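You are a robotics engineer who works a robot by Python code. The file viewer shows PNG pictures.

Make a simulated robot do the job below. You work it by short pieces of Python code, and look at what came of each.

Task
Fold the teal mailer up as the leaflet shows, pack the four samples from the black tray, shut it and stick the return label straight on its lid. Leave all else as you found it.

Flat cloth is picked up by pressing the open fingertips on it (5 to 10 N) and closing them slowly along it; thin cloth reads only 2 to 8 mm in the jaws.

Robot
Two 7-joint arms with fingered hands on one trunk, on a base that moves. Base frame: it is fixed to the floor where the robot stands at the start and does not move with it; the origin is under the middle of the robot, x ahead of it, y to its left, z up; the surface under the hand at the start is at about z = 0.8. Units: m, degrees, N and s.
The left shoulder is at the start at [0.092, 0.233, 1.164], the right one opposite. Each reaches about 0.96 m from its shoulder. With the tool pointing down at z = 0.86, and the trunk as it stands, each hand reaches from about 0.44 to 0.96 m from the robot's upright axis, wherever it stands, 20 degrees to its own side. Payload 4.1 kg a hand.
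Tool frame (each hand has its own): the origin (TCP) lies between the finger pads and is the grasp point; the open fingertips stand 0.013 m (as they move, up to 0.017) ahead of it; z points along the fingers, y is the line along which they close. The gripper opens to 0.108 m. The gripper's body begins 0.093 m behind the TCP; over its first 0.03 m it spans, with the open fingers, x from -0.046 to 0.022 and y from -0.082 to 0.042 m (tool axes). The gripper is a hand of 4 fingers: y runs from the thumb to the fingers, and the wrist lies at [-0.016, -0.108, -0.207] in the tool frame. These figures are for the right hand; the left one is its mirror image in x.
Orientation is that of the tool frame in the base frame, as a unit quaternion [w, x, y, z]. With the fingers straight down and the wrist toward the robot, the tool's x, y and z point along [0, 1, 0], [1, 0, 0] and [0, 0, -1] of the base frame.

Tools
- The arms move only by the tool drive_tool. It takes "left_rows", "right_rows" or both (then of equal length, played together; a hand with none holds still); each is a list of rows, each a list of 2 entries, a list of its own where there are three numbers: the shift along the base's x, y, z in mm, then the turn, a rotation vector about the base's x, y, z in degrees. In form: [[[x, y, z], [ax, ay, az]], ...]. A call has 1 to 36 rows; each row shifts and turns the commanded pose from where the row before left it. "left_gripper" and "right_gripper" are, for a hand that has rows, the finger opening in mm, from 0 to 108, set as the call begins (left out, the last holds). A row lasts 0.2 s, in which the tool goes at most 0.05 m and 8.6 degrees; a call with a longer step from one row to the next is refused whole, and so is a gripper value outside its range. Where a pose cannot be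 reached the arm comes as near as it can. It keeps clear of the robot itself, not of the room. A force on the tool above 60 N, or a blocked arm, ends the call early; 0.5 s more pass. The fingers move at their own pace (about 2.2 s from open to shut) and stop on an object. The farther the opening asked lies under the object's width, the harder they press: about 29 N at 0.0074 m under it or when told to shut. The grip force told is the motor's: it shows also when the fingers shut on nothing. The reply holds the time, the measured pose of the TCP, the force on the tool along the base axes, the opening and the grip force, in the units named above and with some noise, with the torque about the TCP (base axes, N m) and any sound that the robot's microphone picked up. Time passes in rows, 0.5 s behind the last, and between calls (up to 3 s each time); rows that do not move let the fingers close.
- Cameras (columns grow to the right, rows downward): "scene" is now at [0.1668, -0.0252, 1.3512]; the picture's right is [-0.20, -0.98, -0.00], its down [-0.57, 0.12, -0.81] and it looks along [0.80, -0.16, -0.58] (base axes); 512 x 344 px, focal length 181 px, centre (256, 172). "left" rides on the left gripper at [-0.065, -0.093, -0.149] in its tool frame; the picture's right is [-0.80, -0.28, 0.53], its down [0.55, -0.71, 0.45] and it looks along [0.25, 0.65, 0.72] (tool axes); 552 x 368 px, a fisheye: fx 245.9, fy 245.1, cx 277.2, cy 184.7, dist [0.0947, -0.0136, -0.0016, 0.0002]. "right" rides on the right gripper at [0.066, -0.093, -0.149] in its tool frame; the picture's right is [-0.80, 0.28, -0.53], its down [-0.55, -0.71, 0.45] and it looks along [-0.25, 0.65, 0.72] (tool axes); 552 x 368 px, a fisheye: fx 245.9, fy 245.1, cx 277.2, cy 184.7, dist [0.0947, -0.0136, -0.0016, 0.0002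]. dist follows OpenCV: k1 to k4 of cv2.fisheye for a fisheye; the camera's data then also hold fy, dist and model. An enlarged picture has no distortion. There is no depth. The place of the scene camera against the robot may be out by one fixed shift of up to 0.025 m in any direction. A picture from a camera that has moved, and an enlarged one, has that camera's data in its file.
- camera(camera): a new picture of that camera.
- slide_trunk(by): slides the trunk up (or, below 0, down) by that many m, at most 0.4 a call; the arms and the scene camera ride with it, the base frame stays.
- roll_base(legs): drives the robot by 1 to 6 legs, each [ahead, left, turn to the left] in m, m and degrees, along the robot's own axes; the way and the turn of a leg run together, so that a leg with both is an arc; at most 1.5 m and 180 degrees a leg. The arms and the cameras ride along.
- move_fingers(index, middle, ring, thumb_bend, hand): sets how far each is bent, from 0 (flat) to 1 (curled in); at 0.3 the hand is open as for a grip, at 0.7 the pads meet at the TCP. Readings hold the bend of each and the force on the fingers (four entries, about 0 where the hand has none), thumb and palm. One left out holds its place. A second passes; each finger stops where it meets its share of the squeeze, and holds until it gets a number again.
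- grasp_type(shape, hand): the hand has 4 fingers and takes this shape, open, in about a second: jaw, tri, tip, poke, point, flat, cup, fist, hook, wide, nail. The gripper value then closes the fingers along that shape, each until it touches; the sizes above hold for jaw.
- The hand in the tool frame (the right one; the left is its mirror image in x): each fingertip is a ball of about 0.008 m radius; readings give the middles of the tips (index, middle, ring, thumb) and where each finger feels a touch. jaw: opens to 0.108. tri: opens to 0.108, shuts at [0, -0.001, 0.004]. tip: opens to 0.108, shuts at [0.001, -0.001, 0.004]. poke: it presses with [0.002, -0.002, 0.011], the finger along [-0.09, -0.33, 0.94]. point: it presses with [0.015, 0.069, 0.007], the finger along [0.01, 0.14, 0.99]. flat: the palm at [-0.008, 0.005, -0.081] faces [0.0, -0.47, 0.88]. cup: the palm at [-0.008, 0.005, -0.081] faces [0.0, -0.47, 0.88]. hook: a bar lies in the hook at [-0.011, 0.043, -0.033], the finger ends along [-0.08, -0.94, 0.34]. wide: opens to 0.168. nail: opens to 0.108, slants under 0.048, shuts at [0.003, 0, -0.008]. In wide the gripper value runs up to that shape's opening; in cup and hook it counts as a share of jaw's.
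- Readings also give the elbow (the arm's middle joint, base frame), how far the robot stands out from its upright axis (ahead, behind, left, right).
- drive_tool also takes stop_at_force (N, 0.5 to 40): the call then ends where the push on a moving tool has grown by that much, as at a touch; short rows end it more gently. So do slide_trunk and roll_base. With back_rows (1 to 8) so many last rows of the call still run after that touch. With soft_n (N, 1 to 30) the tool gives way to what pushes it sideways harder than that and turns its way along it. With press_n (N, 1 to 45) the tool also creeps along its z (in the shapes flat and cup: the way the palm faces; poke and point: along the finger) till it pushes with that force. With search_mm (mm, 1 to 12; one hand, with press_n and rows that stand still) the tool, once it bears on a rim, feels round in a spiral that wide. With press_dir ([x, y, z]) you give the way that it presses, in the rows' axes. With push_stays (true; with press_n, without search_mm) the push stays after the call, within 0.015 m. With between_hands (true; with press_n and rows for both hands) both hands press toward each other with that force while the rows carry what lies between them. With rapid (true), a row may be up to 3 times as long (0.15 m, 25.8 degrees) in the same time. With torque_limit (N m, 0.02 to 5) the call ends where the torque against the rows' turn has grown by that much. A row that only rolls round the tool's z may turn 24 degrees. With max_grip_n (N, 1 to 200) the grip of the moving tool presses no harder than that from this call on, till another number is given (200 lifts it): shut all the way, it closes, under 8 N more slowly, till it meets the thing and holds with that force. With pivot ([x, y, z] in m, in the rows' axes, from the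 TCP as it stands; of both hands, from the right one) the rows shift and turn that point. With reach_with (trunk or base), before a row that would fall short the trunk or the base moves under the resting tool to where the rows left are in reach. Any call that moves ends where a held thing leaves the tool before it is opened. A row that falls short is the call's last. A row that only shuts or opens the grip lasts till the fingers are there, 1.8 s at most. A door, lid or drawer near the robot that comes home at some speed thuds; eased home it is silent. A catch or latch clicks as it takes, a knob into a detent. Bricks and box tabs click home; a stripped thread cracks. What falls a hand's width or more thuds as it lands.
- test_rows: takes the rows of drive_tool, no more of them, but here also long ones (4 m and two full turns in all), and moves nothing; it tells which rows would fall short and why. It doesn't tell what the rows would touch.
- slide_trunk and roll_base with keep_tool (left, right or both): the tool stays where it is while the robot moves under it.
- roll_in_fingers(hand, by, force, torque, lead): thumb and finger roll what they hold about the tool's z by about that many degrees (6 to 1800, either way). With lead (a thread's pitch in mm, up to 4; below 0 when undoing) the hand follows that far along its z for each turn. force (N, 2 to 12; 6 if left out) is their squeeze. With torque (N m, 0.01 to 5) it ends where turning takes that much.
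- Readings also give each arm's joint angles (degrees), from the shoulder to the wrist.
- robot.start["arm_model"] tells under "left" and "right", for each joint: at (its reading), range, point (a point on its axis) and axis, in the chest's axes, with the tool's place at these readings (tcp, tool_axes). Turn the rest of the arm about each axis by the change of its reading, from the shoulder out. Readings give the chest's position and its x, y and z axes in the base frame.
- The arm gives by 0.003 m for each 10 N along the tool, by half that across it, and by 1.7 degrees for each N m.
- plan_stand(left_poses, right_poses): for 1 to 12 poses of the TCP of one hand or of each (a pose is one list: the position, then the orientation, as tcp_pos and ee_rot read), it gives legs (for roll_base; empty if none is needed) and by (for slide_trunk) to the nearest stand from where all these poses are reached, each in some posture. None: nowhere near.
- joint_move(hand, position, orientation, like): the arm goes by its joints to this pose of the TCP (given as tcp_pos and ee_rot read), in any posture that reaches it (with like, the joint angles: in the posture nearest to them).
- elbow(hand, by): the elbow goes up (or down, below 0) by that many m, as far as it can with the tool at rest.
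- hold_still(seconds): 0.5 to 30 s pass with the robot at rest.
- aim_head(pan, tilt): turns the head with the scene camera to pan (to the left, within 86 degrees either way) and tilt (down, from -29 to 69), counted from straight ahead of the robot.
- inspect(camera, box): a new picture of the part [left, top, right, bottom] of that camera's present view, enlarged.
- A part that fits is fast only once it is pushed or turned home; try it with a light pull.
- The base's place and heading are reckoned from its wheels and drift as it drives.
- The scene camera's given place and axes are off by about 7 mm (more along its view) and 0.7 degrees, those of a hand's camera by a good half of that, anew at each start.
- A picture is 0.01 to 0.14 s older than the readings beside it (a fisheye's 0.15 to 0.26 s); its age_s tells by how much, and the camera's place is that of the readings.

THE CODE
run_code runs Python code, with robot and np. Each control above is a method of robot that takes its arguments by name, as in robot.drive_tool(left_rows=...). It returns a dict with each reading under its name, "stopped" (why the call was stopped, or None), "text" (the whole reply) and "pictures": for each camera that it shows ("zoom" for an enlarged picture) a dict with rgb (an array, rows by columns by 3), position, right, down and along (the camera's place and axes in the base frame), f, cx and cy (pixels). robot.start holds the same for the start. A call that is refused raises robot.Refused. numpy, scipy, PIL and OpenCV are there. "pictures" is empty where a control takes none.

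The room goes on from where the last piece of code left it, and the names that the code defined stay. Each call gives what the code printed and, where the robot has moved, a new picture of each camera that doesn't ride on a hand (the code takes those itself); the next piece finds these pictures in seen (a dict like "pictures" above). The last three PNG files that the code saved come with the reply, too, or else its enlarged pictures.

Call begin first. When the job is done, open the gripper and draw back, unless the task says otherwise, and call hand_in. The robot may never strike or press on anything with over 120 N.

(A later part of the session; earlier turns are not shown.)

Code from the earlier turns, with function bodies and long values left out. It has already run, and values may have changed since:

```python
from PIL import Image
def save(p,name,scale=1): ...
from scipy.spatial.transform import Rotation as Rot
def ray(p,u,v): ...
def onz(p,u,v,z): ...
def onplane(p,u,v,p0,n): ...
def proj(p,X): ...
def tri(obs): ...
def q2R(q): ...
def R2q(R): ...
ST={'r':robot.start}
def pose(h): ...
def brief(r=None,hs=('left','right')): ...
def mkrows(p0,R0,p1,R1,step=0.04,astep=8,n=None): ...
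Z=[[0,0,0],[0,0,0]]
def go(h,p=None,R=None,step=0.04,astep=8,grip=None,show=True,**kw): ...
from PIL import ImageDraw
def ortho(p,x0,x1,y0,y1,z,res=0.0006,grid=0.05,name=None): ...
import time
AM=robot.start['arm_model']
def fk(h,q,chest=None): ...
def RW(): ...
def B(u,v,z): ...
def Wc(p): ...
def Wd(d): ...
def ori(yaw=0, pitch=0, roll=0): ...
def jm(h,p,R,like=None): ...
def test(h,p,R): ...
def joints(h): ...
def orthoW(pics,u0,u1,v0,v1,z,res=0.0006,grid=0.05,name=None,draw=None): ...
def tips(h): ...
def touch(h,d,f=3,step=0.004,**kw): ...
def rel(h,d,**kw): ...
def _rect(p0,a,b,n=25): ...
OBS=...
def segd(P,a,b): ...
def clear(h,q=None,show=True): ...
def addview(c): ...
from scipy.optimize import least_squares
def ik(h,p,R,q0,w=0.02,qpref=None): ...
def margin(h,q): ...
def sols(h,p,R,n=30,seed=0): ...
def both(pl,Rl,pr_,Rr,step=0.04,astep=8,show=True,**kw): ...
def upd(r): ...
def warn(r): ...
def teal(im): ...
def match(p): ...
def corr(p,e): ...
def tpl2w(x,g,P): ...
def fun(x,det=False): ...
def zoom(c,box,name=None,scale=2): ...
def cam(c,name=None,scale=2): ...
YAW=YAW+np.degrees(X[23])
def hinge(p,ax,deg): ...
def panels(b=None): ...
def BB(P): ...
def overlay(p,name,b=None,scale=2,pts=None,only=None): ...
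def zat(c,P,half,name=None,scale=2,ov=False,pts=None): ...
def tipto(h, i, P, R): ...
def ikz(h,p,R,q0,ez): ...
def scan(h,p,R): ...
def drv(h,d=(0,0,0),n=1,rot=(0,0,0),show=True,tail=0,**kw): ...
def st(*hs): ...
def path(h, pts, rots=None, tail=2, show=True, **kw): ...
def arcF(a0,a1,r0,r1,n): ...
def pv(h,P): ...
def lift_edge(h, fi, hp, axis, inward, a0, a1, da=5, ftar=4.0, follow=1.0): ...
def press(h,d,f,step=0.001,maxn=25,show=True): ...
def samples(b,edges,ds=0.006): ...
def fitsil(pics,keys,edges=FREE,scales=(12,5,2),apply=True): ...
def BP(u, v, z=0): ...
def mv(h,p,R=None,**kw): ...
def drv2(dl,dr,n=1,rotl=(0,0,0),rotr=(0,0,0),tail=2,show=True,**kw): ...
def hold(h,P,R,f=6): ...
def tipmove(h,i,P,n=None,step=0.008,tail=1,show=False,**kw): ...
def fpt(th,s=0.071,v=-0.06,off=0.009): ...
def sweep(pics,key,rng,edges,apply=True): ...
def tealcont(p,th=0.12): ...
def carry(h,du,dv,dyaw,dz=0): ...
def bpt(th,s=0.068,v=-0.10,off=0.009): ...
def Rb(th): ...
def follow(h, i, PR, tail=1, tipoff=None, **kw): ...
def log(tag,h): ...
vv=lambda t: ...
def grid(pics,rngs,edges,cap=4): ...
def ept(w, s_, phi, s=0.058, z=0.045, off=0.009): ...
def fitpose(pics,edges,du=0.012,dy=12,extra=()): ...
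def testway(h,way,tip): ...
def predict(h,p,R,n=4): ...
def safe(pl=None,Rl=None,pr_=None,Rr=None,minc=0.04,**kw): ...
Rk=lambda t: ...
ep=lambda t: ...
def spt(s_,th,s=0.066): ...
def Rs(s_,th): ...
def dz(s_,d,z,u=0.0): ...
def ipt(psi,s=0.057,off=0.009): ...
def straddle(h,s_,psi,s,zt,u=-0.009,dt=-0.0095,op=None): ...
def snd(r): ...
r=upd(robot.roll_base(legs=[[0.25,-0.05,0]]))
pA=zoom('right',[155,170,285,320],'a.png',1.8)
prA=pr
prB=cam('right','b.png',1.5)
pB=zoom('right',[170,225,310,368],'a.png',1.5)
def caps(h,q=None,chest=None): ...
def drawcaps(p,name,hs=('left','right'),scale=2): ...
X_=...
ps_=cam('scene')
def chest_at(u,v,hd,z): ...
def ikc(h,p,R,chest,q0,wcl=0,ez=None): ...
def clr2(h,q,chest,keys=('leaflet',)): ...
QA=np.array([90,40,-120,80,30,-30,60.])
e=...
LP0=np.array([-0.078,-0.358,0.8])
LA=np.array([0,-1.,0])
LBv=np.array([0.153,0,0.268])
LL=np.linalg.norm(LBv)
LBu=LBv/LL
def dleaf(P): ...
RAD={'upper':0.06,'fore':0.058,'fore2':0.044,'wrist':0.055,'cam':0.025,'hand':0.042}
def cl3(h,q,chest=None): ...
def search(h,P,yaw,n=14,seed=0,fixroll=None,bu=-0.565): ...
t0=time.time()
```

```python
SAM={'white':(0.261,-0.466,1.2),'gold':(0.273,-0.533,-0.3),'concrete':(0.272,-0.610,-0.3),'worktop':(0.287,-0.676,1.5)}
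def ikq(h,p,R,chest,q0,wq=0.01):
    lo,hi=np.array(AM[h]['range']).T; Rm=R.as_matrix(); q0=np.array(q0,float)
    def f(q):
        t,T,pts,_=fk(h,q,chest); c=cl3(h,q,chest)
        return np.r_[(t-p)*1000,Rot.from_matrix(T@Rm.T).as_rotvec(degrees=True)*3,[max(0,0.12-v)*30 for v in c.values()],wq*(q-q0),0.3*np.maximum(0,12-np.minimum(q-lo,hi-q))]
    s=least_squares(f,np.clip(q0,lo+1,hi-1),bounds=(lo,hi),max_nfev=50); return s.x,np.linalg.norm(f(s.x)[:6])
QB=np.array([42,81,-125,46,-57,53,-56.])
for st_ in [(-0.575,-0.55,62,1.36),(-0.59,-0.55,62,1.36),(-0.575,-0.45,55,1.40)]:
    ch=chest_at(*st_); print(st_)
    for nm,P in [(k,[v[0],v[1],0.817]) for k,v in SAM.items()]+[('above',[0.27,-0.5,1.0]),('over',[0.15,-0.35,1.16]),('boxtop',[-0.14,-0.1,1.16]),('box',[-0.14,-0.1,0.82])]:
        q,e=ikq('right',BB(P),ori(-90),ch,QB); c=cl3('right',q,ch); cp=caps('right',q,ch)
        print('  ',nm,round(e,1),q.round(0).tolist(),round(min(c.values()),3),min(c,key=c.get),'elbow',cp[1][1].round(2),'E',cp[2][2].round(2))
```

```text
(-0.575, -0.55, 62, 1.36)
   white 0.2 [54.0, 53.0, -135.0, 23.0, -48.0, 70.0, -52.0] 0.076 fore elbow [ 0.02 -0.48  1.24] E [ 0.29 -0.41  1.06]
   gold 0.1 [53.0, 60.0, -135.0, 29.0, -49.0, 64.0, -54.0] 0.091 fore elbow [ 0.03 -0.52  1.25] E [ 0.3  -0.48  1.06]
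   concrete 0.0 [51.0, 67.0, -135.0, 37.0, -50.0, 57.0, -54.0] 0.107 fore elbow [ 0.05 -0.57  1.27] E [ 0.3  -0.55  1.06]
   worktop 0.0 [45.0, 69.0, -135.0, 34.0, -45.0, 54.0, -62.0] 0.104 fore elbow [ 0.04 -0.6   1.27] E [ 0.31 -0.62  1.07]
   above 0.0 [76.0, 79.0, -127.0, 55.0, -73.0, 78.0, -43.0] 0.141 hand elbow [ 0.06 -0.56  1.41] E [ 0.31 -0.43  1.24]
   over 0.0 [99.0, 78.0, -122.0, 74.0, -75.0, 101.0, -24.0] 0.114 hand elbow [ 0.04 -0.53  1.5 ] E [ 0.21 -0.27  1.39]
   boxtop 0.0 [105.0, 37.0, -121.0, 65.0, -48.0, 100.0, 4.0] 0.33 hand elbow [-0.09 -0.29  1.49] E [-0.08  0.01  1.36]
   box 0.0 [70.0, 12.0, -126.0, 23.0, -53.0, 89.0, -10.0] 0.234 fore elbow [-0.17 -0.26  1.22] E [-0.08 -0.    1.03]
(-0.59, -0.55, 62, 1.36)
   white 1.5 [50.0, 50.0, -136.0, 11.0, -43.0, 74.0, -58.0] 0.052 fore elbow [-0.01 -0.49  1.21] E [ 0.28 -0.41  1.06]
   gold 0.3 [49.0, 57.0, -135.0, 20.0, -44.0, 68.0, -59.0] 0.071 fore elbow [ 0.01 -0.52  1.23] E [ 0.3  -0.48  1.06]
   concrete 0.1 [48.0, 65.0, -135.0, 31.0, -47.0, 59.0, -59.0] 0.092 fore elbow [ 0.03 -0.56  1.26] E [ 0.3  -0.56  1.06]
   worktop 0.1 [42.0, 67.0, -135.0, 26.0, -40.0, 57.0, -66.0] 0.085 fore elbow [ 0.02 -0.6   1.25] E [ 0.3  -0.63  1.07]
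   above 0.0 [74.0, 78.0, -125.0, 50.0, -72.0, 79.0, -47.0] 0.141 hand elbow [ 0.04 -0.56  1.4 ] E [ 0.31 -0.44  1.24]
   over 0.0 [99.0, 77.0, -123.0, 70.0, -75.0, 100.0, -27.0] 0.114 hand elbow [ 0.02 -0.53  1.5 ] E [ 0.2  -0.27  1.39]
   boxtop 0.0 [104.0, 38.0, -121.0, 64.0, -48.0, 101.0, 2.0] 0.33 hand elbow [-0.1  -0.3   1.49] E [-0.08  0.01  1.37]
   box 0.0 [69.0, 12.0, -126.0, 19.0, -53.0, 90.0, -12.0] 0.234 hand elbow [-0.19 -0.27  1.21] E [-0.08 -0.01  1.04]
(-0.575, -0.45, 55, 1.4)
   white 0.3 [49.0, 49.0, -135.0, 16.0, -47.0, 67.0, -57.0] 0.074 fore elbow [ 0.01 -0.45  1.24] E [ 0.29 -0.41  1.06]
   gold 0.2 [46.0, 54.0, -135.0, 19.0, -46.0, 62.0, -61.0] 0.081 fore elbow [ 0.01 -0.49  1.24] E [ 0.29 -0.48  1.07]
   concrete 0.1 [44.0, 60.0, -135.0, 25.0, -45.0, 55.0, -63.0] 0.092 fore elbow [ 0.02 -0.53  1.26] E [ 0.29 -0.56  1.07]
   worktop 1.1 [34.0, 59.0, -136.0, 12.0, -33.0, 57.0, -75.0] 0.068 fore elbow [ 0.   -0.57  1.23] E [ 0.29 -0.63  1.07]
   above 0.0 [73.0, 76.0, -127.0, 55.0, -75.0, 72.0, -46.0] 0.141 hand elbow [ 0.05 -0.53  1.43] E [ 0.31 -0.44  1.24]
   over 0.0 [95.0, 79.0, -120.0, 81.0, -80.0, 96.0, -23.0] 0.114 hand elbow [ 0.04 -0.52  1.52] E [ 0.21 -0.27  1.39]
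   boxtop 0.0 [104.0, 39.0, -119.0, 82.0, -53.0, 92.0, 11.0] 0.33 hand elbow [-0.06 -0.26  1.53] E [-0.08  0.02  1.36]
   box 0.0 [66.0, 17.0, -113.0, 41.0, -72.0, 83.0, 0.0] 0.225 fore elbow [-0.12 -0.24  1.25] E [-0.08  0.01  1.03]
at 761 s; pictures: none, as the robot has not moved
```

```python
pS1=zoom('scene',[150,260,360,344],'a.png',2)
mv('right',B(-0.08,-0.52,1.27),ori(35),show=False)
r=upd(robot.roll_base(legs=[[-0.28,-0.1,0]])); print(Wc([*r['robot x, y, heading'][:2],0]),r['stands out'])
pS2=zoom('scene',[130,200,400,344],'b.png',2)
```

```text
!! right hand out of reach, approached as far as the arm can: row 3 (row 3: joint 6, 7 at its end (1 is at the shoulder); short by 0.026 m and 0.0 degrees)
SAFE ABORT None 0.23500279301523896
   clear left {}
   clear right {}
left tcp [-0.0514  0.0908  1.2489] F [ 0.5 -0.4 -0.3] idx [-0.0285  0.0728  1.2452] thb [-0.0773  0.103   1.2459] ff [0.1, 0.0, 0.0, 0.1, 0.1, 0.0] op 0.0407 
right tcp [-0.0559 -0.5138  1.2657] F [-0.7 -0.3  0.3] idx [-0.0509 -0.4991  1.2827] thb [-0.0442 -0.4946  1.2954] ff [0.0, 0.0, 0.0, 0.0, 0.1, 0.0] op 0.0 
Traceback (most recent call last):
  File "code108", line 3, in <module>
    mv('right',B(-0.08,-0.52,1.27),ori(35),show=False)
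    ~~^^^^^^^^^^^^^^^^^^^^^^^^^^^^^^^^^^^^^^^^^^^^^^^^
  File "code40", line 20, in mv
    return safe(p,R,**kw) if h=='left' else safe(None,None,p,R,**kw)
                                            ~~~~^^^^^^^^^^^^^^^^^^^^
  File "code72", line 13, in safe
    return _safe(pl,Rl,pr_,Rr,minc=minc-0.01,**kw)
  File "code40", line 15, in safe
    if r['stopped'] or 'out of reach' in r['text'] or (c<minc and c<c0-0.002): print('SAFE ABORT',r['stopped'],c); clear('left'); clear('right'); st(); raise RuntimeError('abort')
                                                                                                                                                        ^^^^^^^^^^^^^^^^^^^^^^^^^^^
RuntimeError: abort
at 765 s; pictures: scene, a.png
```

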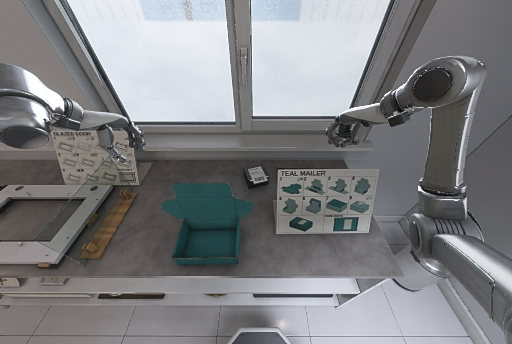

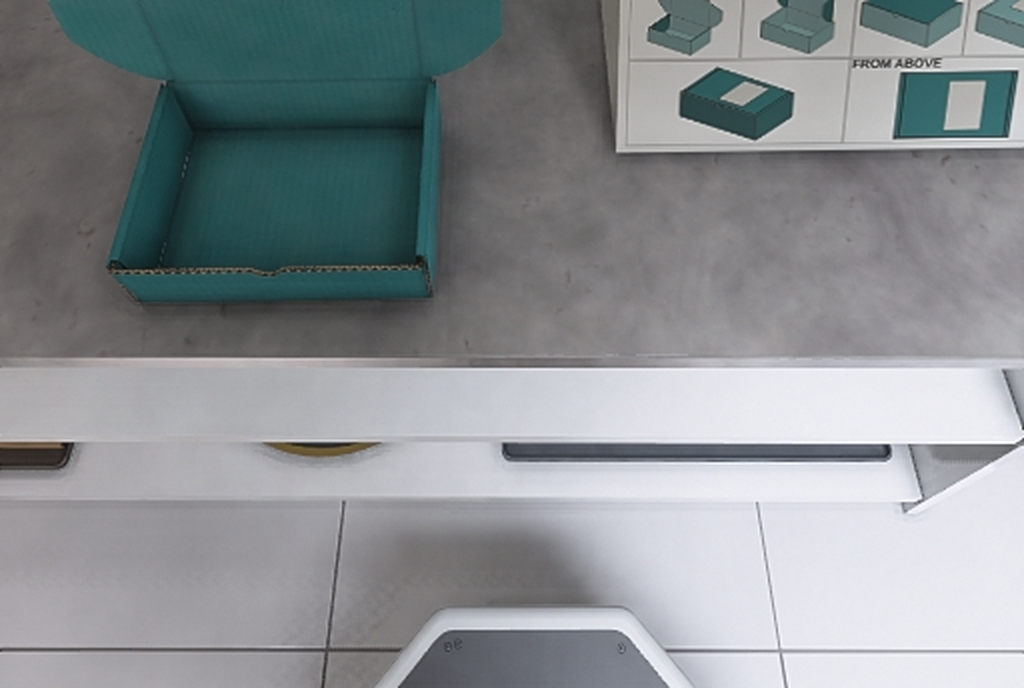

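```python
r=upd(robot.roll_base(legs=[[-0.35,0,0]])); print(Wc([*r['robot x, y, heading'][:2],0]),r['stands out'])
def rpos(): r=ST['r']; return np.r_[Wc([*r['robot x, y, heading'][:2],0])[:2],r['robot x, y, heading'][2]-YAW]
pS2=zoom('scene',[130,180,400,344],'b.png',2)
print('foot of side panel',Wc(onz(pS1,905/2,513/2,0)).round(3))
for zz in (0.2,0.3,0.35): print('base front',zz,Wc(onz(pS1,445/2,608/2,zz)).round(3),Wc(onz(pS1,625/2,608/2,zz)).round(3))
print('low shelf',Wc(onplane(pS1,600/2,501/2,BB([-0.251,0,0]),RW().apply([1,0,0]))).round(3))
joints('left'); joints('right')
```

```text
[-0.97325862 -0.29432298  0.        ] [0.645, 0.289, 0.669, 0.473]
foot of side panel [-0.232 -0.832  0.   ]
base front 0.2 [-0.351 -0.186  0.2  ] [-0.351 -0.4    0.2  ]
base front 0.3 [-0.359 -0.192  0.3  ] [-0.359 -0.39   0.3  ]
base front 0.35 [-0.363 -0.195  0.35 ] [-0.363 -0.386  0.35 ]
low shelf [-0.251 -0.376  0.219]
   left q [107.1, 97.6, -119.8, 127.7, 71.8, -33.2, 39.6] elbow [-0.79   0.29   1.566] wrist [-0.499  0.141  1.46 ]
   right q [38.7, 29.5, 11.5, 113.2, -128.3, 114.9, 173.2] elbow [-0.631 -0.696  1.191] wrist [-0.492 -0.594  1.476]
at 768 s; pictures: scene, b.png
```

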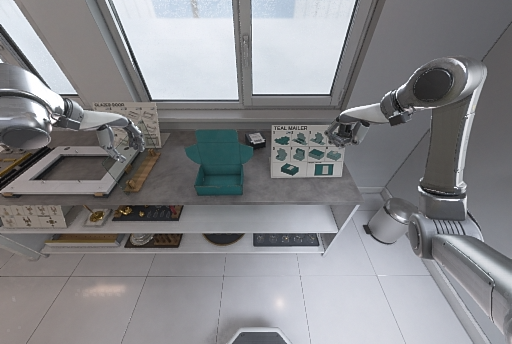

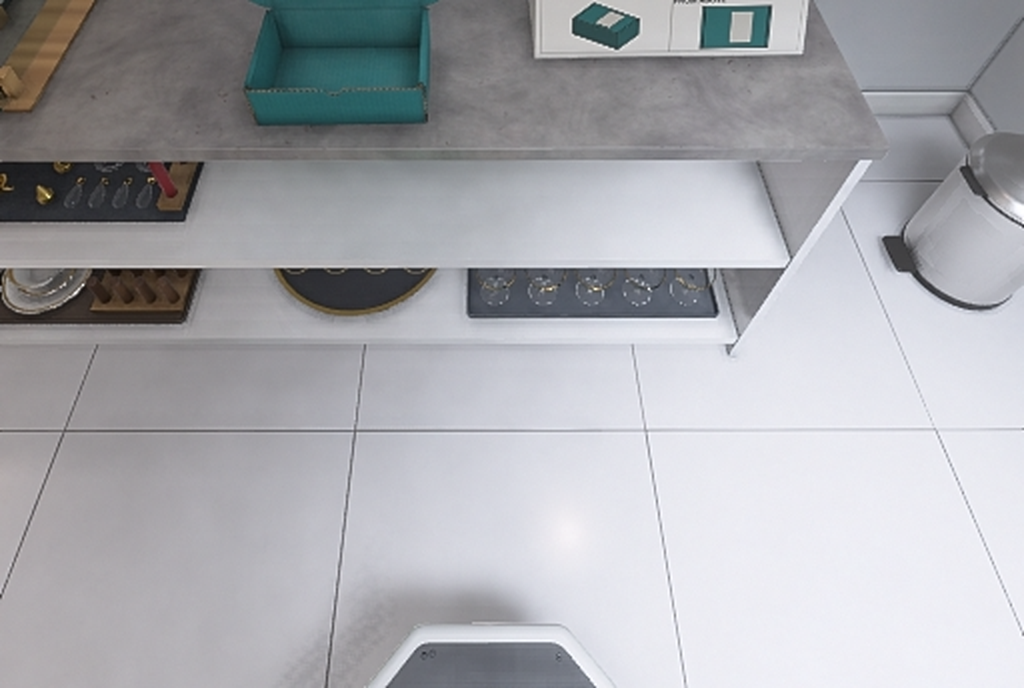

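```python
def goto(u,v,hd,**kw):
    c=rpos(); d=Rot.from_euler('z',-c[2],degrees=True).apply([u-c[0],v-c[1],0]); legs=[]
    if np.hypot(*d[:2])>0.003: legs.append([float(d[0]),float(d[1]),0])
    if abs(hd-c[2])>0.5: legs.append([0,0,float(hd-c[2])])
    r=upd(robot.roll_base(legs=legs,**kw)); print('robot at',rpos().round(3),r['stopped']); return r
goto(-1.15,-0.5,62)
off=np.r_[rpos()[:2]-[-0.565,-0.55],0]
ch=chest_at(-0.565,-0.55,62,1.41)
q,e=ikq('right',B(0.24,-0.50,1.19),ori(-90),ch,QB); print(q.round(0),e)
jm('right',BB(np.array([0.24,-0.50,1.19])+off),ori(-90),like=list(map(float,q)))
joints('right'); joints('left')
```

```text
robot at [-1.148 -0.5   63.064] None
[  88.   94. -113.   73.  -88.   98.  -38.] 0.003090384809047798
t 777.4 stopped: None
  right pos [0.2244, -0.6151, 1.1906] q [-0.001, 0.998, -0.065, 0.0] F [0.3, 0.2, 0.7] open 0.0 grip 0.0
  joints [86.1, 96.4, -110.4, 74.5, -88.3, 98.3, -37.0] elbow W [-0.531 -0.598  1.528]
   right q [86.1, 96.4, -110.4, 74.5, -88.3, 98.3, -37.0] elbow [-0.533 -0.597  1.529] wrist [-0.362 -0.343  1.401]
   left q [107.5, 97.6, -120.2, 127.7, 72.0, -33.2, 39.5] elbow [-1.585 -0.072  1.565] wrist [-1.32   0.12   1.458]
at 777 s; pictures: scene
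```

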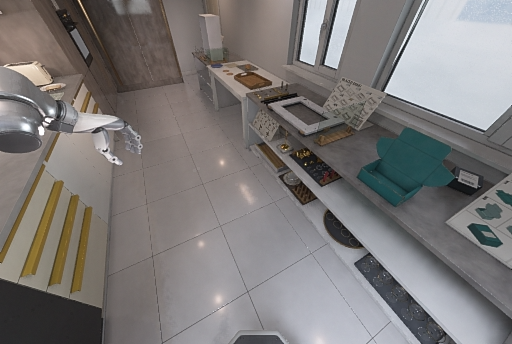

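```python
print('counter foot',Wc(onz(cam('scene'),104,330,0)).round(2))
upd(robot.grasp_type(shape='jaw',hand='right'))
goto(-0.72,-0.55,63.06); clear('right')
upd(robot.aim_head(pan=-60,tilt=55))
p=cam('scene'); drawcaps(p,'a.png',hs=()); overlay(p,'b.png')
```

```text
counter foot [-1.93  0.22  0.  ]
robot at [-0.726 -0.551 62.864] None
   clear right {'leaflet': (0.13, 'hand')}
at 783 s; pictures: scene, a.png, b.png
```

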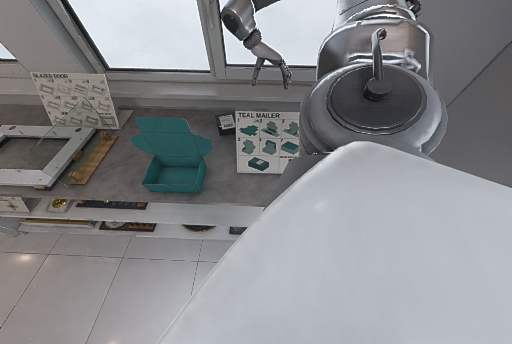

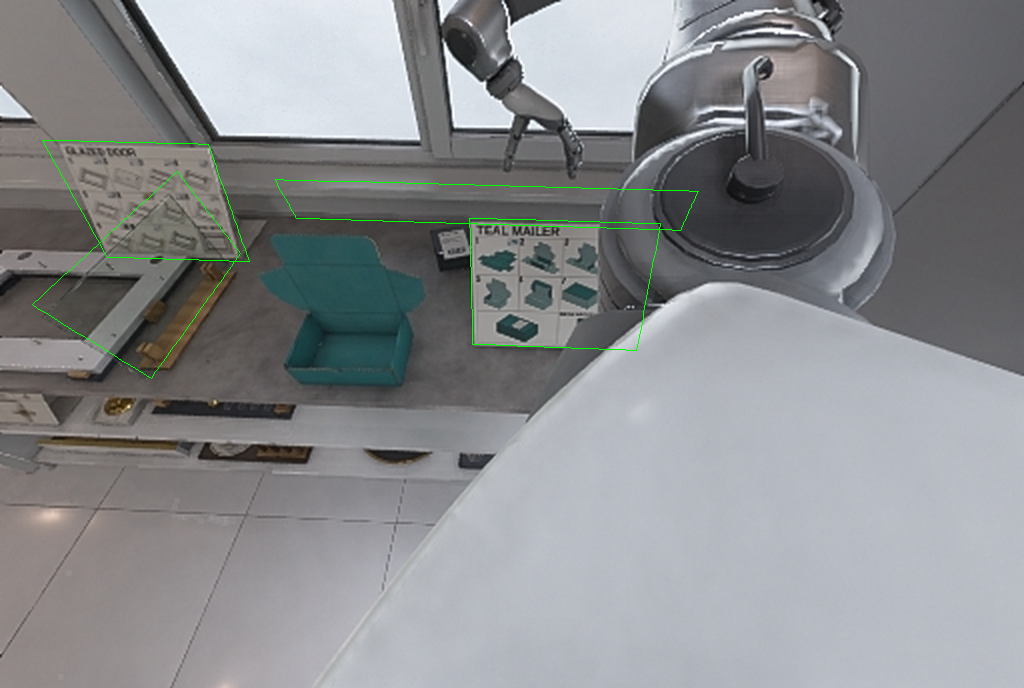

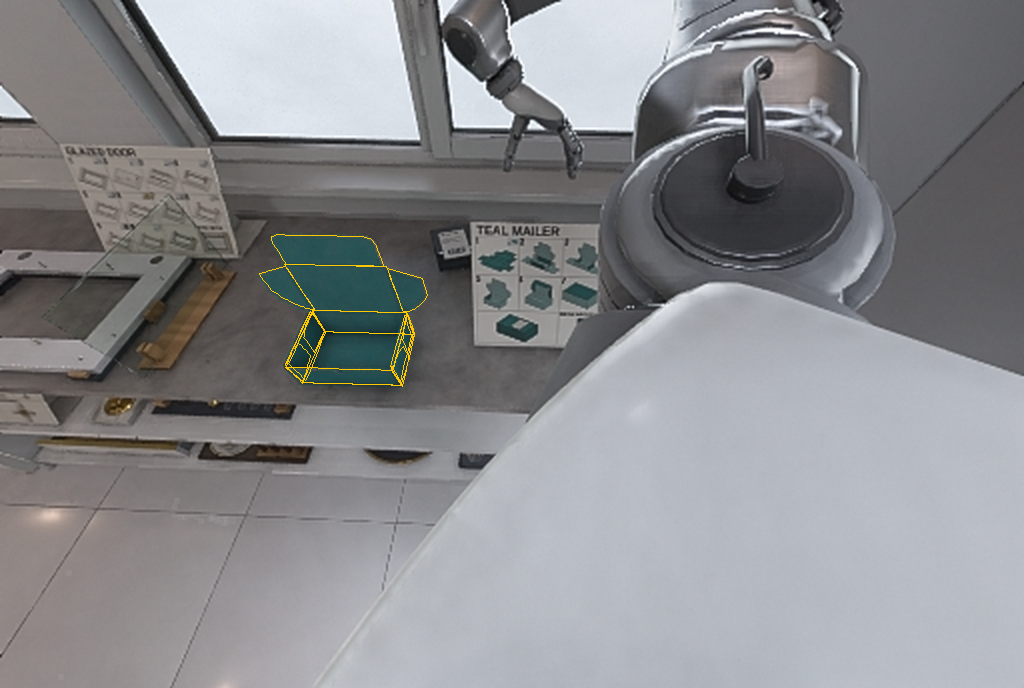

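```python
goto(-0.57,-0.55,62.9); clear('right'); joints('right'); print(cl3('right',ST['r']['right_joint angles']))
upd(robot.drive_tool(right_rows=[Z]*4,right_gripper=72))
p=cam('right','a.png',1.5); drawcaps(cam('scene'),'b.png',hs=(),scale=1.5)
```

```text
robot at [-0.572 -0.553 62.864] None
   clear right {'leaflet': (0.182, 'hand')}
   right q [86.0, 96.5, -110.5, 74.6, -88.3, 98.3, -37.0] elbow [ 0.047 -0.653  1.528] wrist [ 0.218 -0.4    1.398]
{'upper': 0.3924428217848062, 'fore': 0.380256580784169, 'fore2': 0.36907309944300687, 'wrist': 0.26166762031053087, 'cam': 0.3253871028809061, 'hand': 0.18502897367112534}
at 787 s; pictures: scene, a.png, b.png
```

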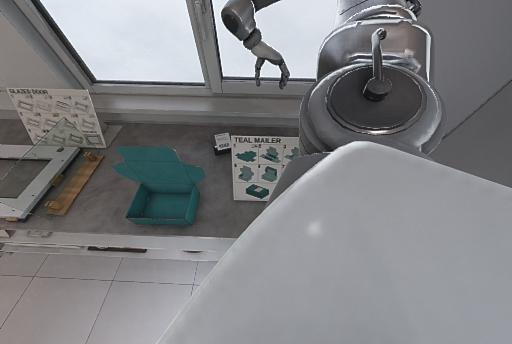

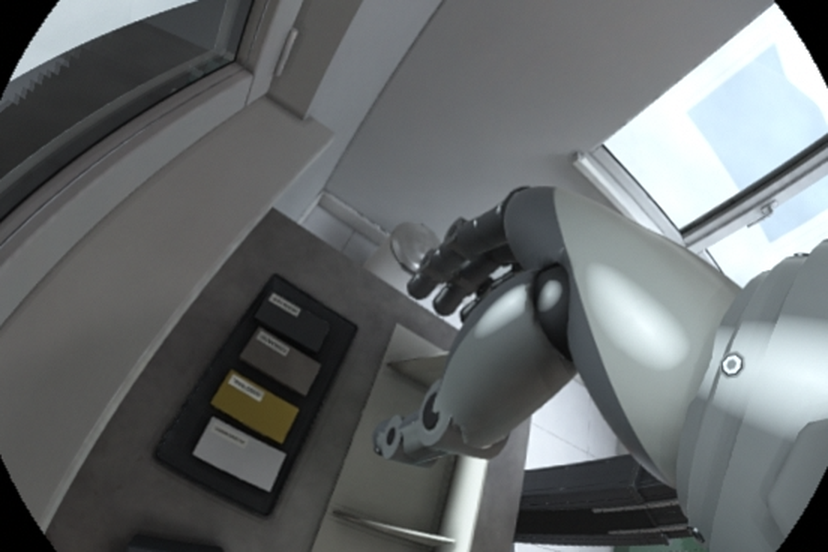

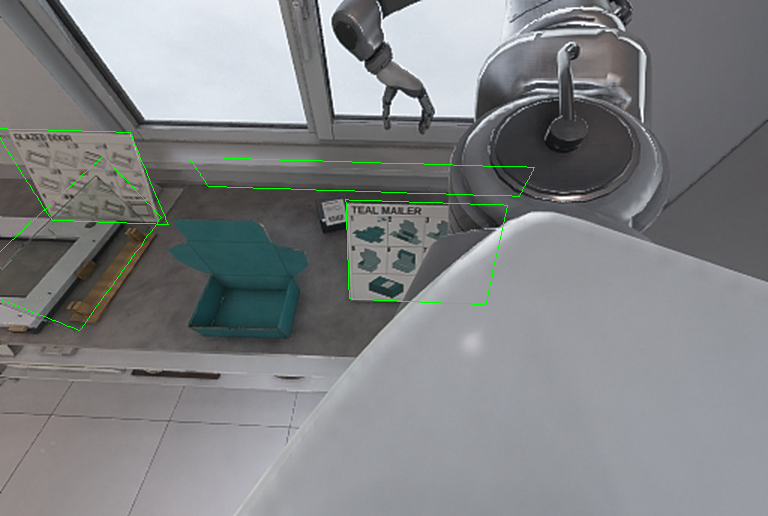

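```python
import inspect as _i
st(); pr=cam('right','r.png'); ps=cam('scene','s.png')
zt=zat('right',[0.27,-0.57,0.815],110,'z.png')
print(Wc(pr['position']), robot.start['text'][:100] if 0 else '')
print(SAM)
```

```text
left tcp [-0.646   0.1291  1.2499] F [-0.7 -0.6 -0.3] idx [-0.6195  0.1412  1.2461] thb [-0.6687  0.1115  1.247 ] ff [0.0, 0.1, 0.1, 0.0, 0.1, 0.0] op 0.0407 
right tcp [ 0.2359 -0.5033  1.1907] F [0.1 0.1 0.2] idx [ 0.2441 -0.5472  1.1861] thb [ 0.2302 -0.4601  1.1876] ff [0.0, 0.0, 0.1, 0.0, 0.0, 0.0] op 0.0731 
[ 0.30363126 -0.41373822  1.34232222] 
{'white': (0.261, -0.466, 1.2), 'gold': (0.273, -0.533, -0.3), 'concrete': (0.272, -0.61, -0.3), 'worktop': (0.287, -0.676, 1.5)}
at 787 s; pictures: r.png, s.png, z.png
```

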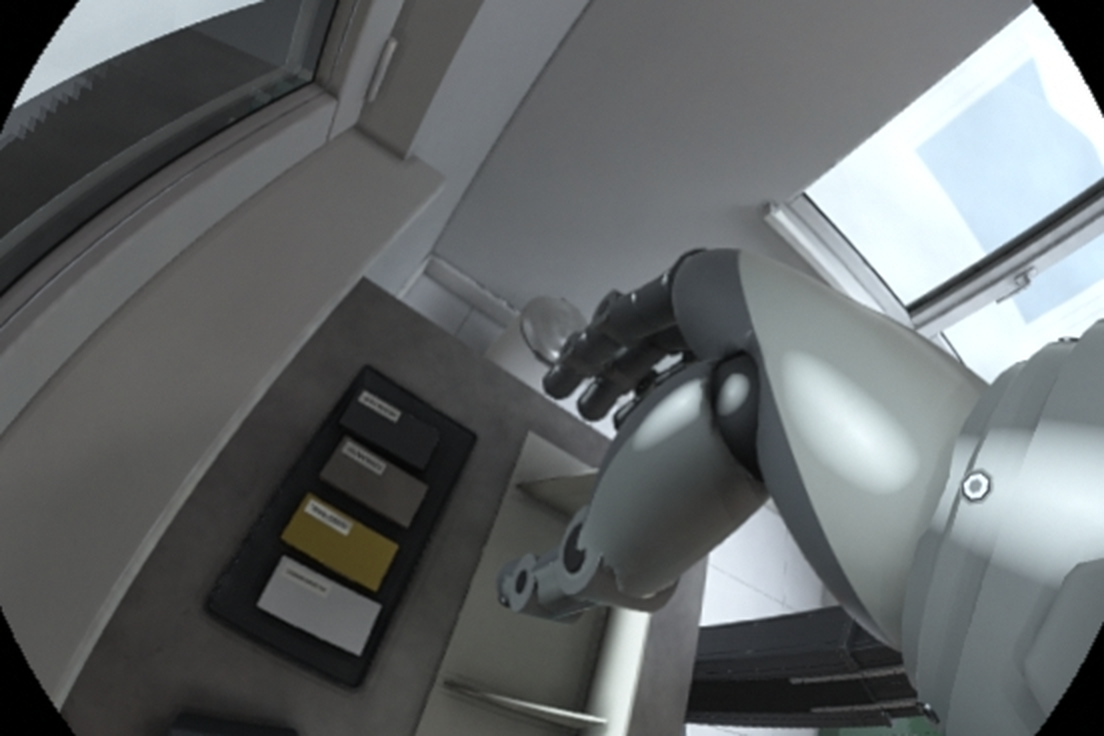

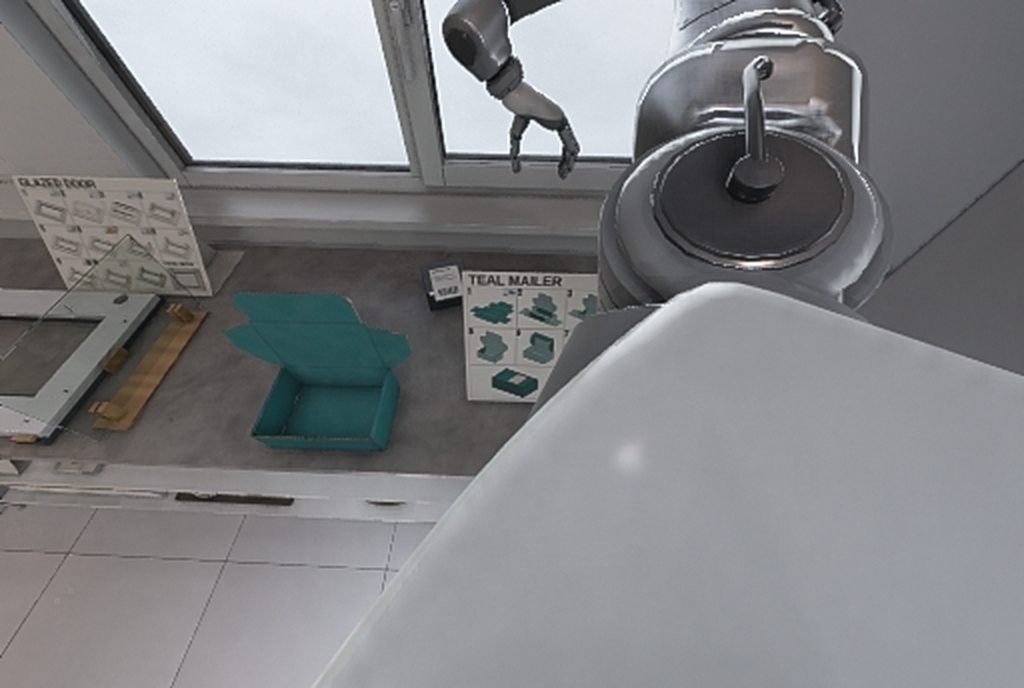

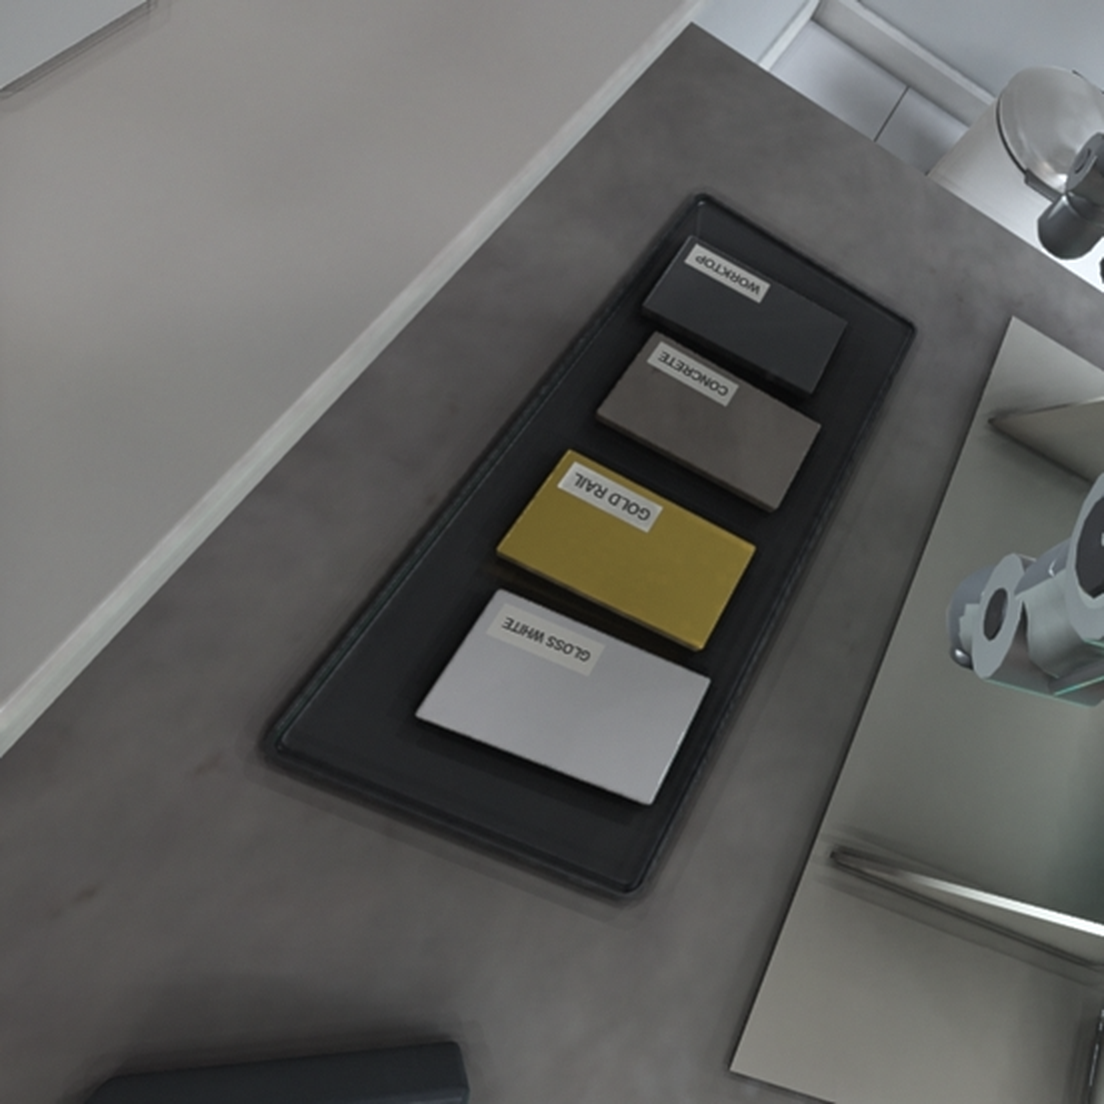

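```python
def srect(u,v,y,L=0.11,Wd_=0.054):
    R=Rot.from_euler('z',y,degrees=True)
    return [np.array([u,v,0])+R.apply([a*L/2,b*Wd_/2,0]) for a,b in ((1,1),(1,-1),(-1,-1),(-1,1),(1,1))]
orthoW([zt],0.15,0.39,-0.76,-0.38,0.815,res=0.0003,grid=0.02,name='o.png',draw=[srect(*s) for s in SAM.values()])
r=ST['r']; print({k:r[k] for k in r if 'chest' in k}, r['right_joint angles'], Wc(r['right_elbow']))
print(cl3('right',r['right_joint angles'])); clear('right')
print(OBS.keys())
```

```text
{'chest position': [-0.0096, -0.6874, 1.416], 'chest axes': [[0.5642, 0.8257, -0.003], [-0.8257, 0.5642, 0.0006], [0.0022, 0.0021, 1.0]]} [86.0, 96.4, -110.5, 74.5, -88.3, 98.3, -37.0] [ 0.04644475 -0.65277482  1.5262    ]
{'upper': 0.3939965217630076, 'fore': 0.3810551443513854, 'fore2': 0.3690896094032392, 'wrist': 0.26172285172193344, 'cam': 0.32524720758900905, 'hand': 0.18465201780292642}
   clear right {'leaflet': (0.182, 'hand')}
dict_keys(['glass', 'leaflet', 'leaflet2', 'sill'])
at 787 s; pictures: o.png
```

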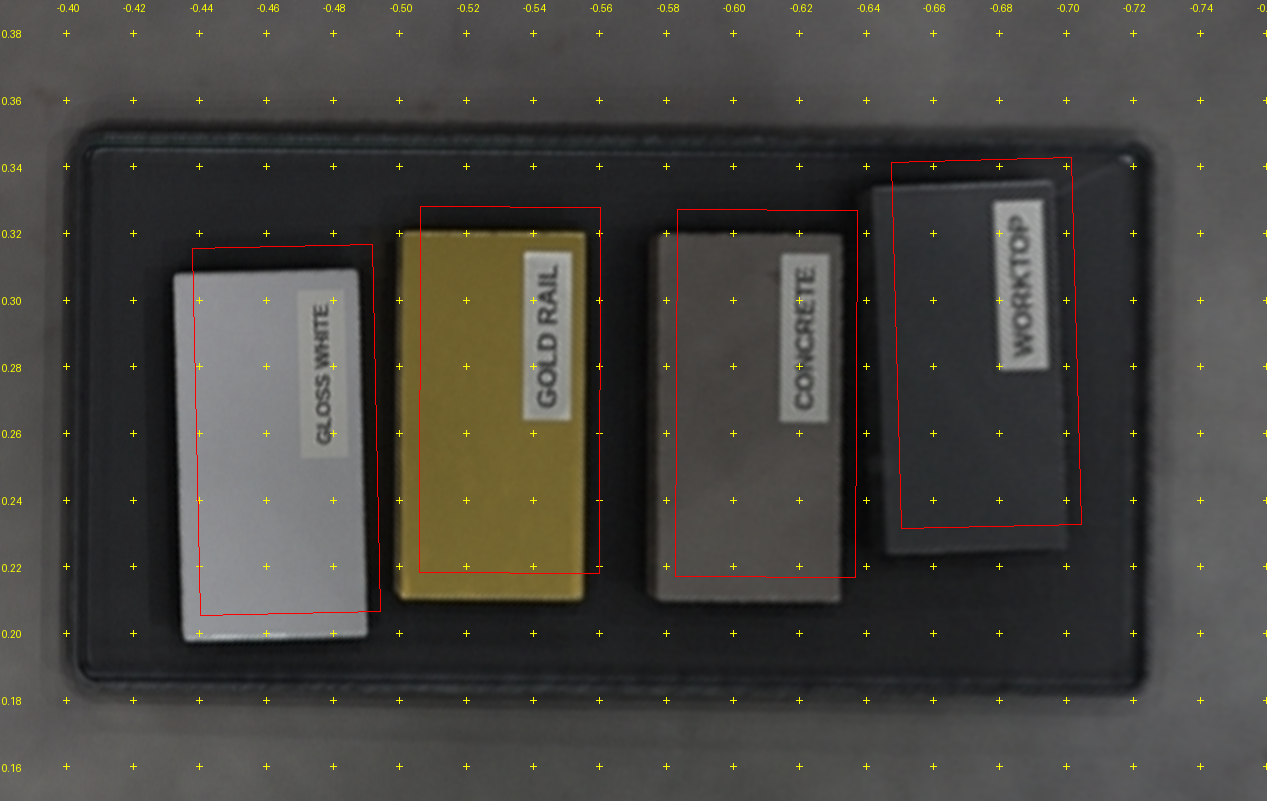

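```python
SAM={'white':(0.254,-0.4613,1.3),'gold':(0.2655,-0.528,-0.3),'concrete':(0.265,-0.6045,-0.3),'worktop':(0.280,-0.671,1.7)}
def rep(h='right'):
    q=ST['r'][h+'_joint angles']; print('  q',q,'elbow',Wc(ST['r'][h+'_elbow']).round(3),'chest z',ST['r']['chest position'][2],{k:round(v,3) for k,v in cl3(h,q).items()}); clear(h)
mv('right',B(0.26,-0.461,1.05),ori(-90)); rep()
mv('right',B(0.26,-0.461,0.97),ori(-90)); rep()
```

```text
right tcp [ 0.2605 -0.4614  1.0487] F [ 0.2  0.9 -1.1] idx [ 0.2687 -0.5053  1.0441] thb [ 0.2548 -0.4181  1.0456] ff [0.1, 0.1, 0.0, 0.0, 0.1, 0.1] op 0.0731 
   min clearance 0.13
  q [69.2, 79.4, -109.9, 56.7, -81.4, 84.7, -38.1] elbow [ 0.065 -0.568  1.445] chest z 1.4165 {'upper': 0.32, 'fore': 0.289, 'fore2': 0.271, 'wrist': 0.166, 'cam': 0.229, 'hand': 0.133}
   clear right {'leaflet': (0.13, 'hand'), 'sill': (0.192, 'hand')}
right tcp [ 0.2612 -0.4615  0.9704] F [ 0.2 -0.8 -1. ] idx [ 0.2697 -0.5054  0.9663] thb [ 0.2553 -0.4183  0.9668] ff [0.0, 0.1, 0.1, 0.0, 0.0, 0.0] op 0.0731 
   min clearance 0.119
  q [60.7, 71.5, -108.9, 47.8, -79.2, 79.0, -39.4] elbow [ 0.064 -0.539  1.39 ] chest z 1.4166 {'upper': 0.263, 'fore': 0.227, 'fore2': 0.213, 'wrist': 0.124, 'cam': 0.181, 'hand': 0.129}
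   clear right {'leaflet': (0.119, 'wrist'), 'sill': (0.148, 'hand')}
at 790 s; pictures: scene
```

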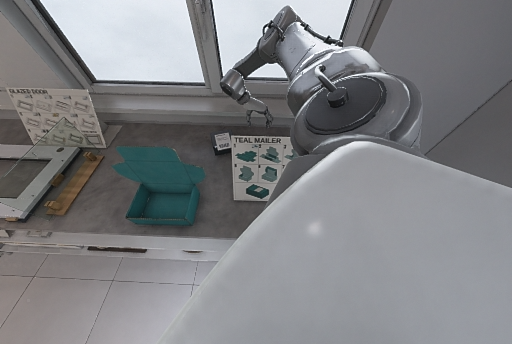

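```python
z1=zat('right',[0.26,-0.53,0.815],110)
mv('right',B(0.26,-0.461,0.90),ori(-90)); rep()
z2=zat('right',[0.26,-0.50,0.815],130,'z.png')
orthoW([z2],0.17,0.37,-0.66,-0.38,0.815,res=0.00025,grid=0.02,name='o.png',draw=[srect(*s) for s in SAM.values()]);
```

```text
right tcp [ 0.2585 -0.4618  0.9013] F [-0.1  0.4  0.2] idx [ 0.2669 -0.5057  0.8969] thb [ 0.2527 -0.4186  0.898 ] ff [0.0, 0.0, 0.0, 0.0, 0.1, 0.0] op 0.0731 
   min clearance 0.106
  q [53.1, 63.1, -107.2, 35.8, -76.5, 75.0, -42.7] elbow [ 0.048 -0.517  1.327] chest z 1.4166 {'upper': 0.202, 'fore': 0.163, 'fore2': 0.159, 'wrist': 0.111, 'cam': 0.159, 'hand': 0.132}
   clear right {'leaflet': (0.106, 'wrist'), 'sill': (0.126, 'cam')}
at 791 s; pictures: scene, z.png, o.png
```

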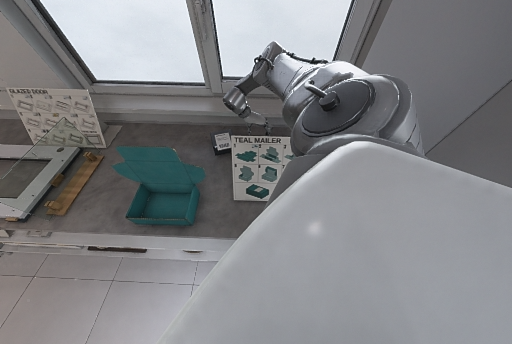

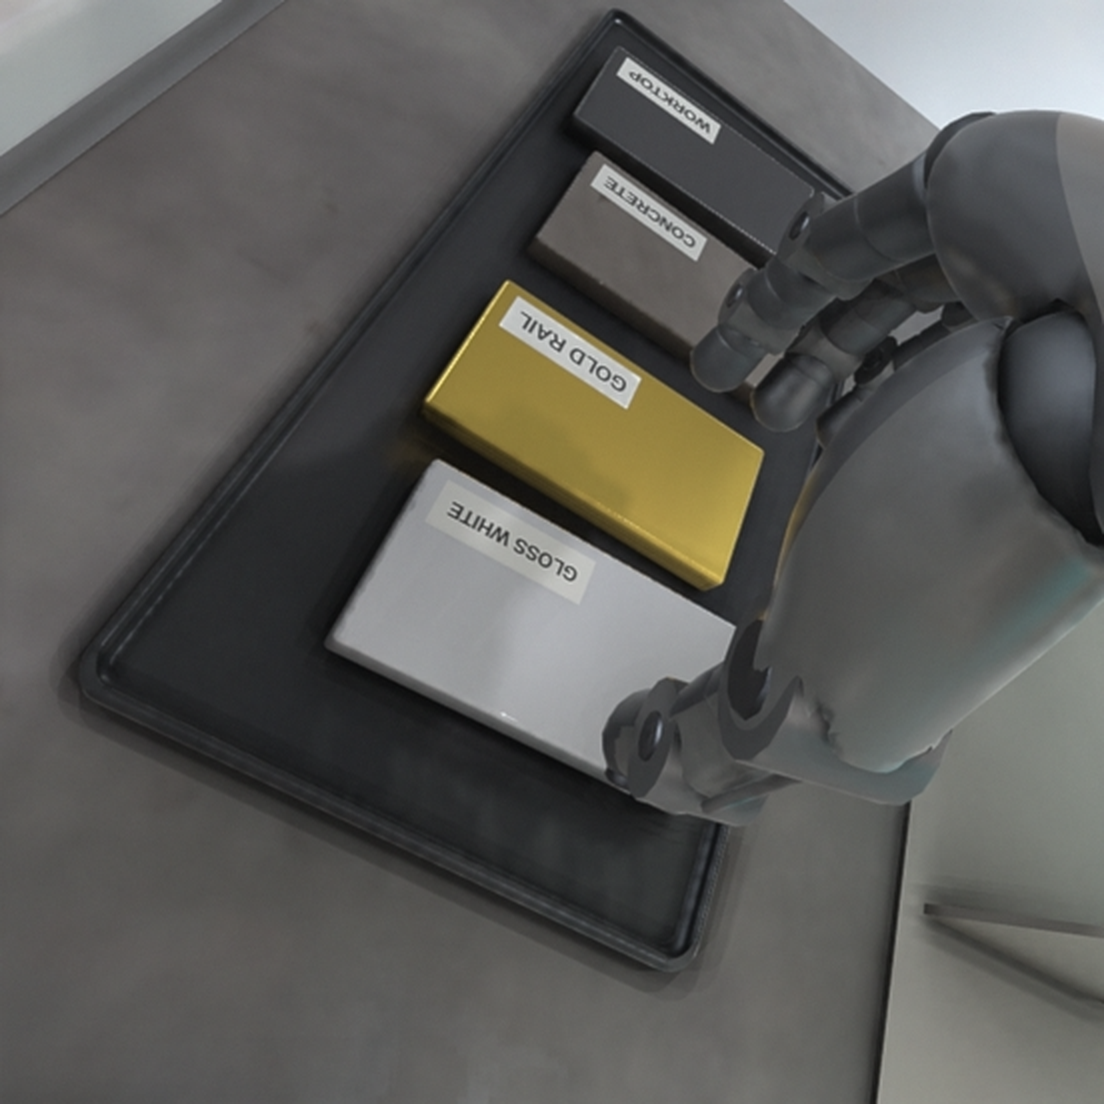

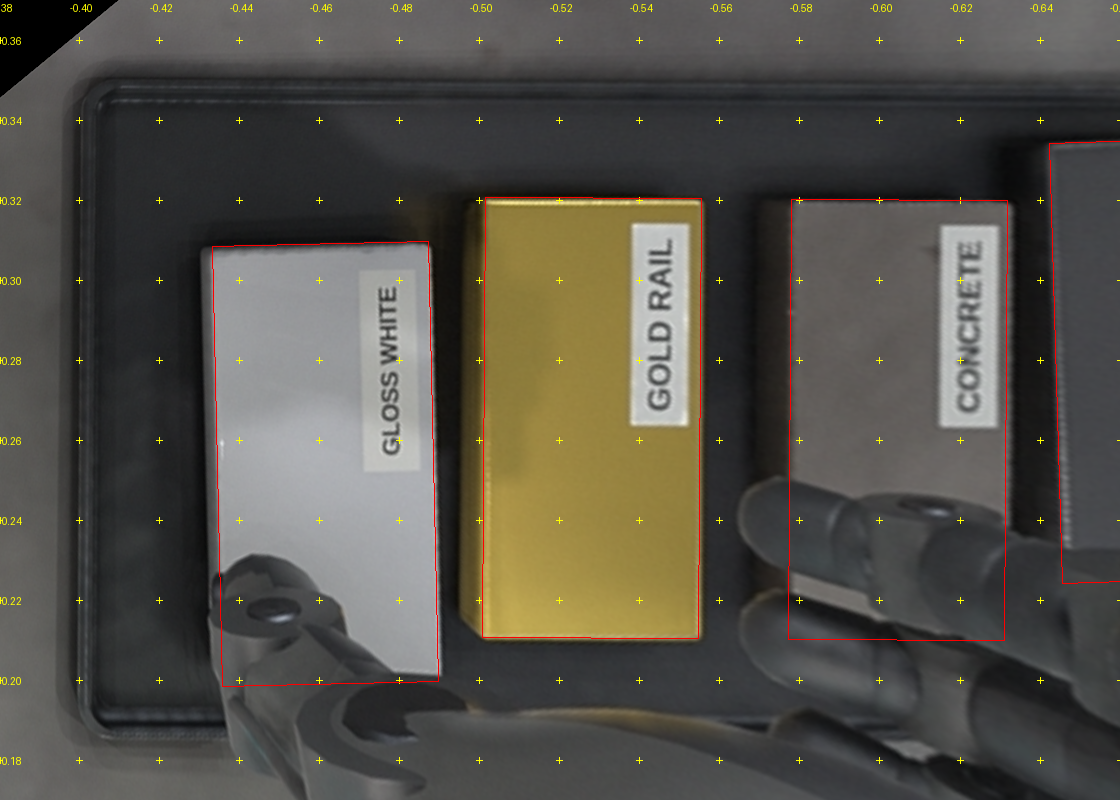

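```python
drv('right',(0,0,0),4,right_gripper=60); print(tips('right').round(4))
t=tips('right'); off=Wc(pose('right')[0])[1]-t[:2,1].mean(); print(off)
mv('right',B(0.26,-0.4945+off,0.86),ori(-89)); rep()
mv('right',B(0.26,-0.4945+off,0.835),ori(-89)); rep(); print(tips('right').round(4))
z2=zat('right',[0.26,-0.47,0.815],110,'z.png')
```

```text
right tcp [ 0.2588 -0.461   0.9022] F [ 0.4 -0.2 -0.1] idx [ 0.268  -0.4981  0.8972] thb [ 0.2554 -0.4232  0.8989] ff [0.0, 0.0, 0.0, 0.1, 0.0, 0.0] op 0.0595 
[[ 0.268  -0.4981  0.8972]
 [ 0.2506 -0.4978  0.8984]
 [ 0.2323 -0.5009  0.9018]
 [ 0.2554 -0.4232  0.8989]]
0.036940434841362
right tcp [ 0.2601 -0.4579  0.8577] F [0.6 0.4 0.5] idx [ 0.2698 -0.4949  0.8528] thb [ 0.2562 -0.4201  0.8543] ff [0.0, 0.0, 0.1, 0.1, 0.1, 0.1] op 0.0595 
   min clearance 0.095
  q [48.1, 54.6, -105.7, 21.3, -74.1, 74.6, -49.4] elbow [ 0.023 -0.498  1.274] chest z 1.4168 {'upper': 0.153, 'fore': 0.112, 'fore2': 0.116, 'wrist': 0.113, 'cam': 0.159, 'hand': 0.148}
   clear right {'leaflet': (0.105, 'fore'), 'sill': (0.095, 'cam')}
right tcp [ 0.2604 -0.4582  0.8353] F [ 0.3  0.1 -0.8] idx [ 0.2704 -0.4951  0.8305] thb [ 0.2561 -0.4205  0.8318] ff [0.1, 0.1, 0.0, 0.1, 0.0, 0.0] op 0.0595 
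   min clearance 0.071
  q [45.0, 48.4, -104.9, 9.9, -72.5, 74.3, -54.2] elbow [-0.    -0.481  1.234] chest z 1.4167 {'upper': 0.124, 'fore': 0.078, 'fore2': 0.083, 'wrist': 0.111, 'cam': 0.161, 'hand': 0.159}
   clear right {'leaflet': (0.071, 'fore'), 'sill': (0.084, 'cam')}
[[ 0.2704 -0.4951  0.8305]
 [ 0.253  -0.4952  0.8316]
 [ 0.2348 -0.4987  0.8349]
 [ 0.2561 -0.4205  0.8318]]
at 794 s; pictures: scene, z.png
```

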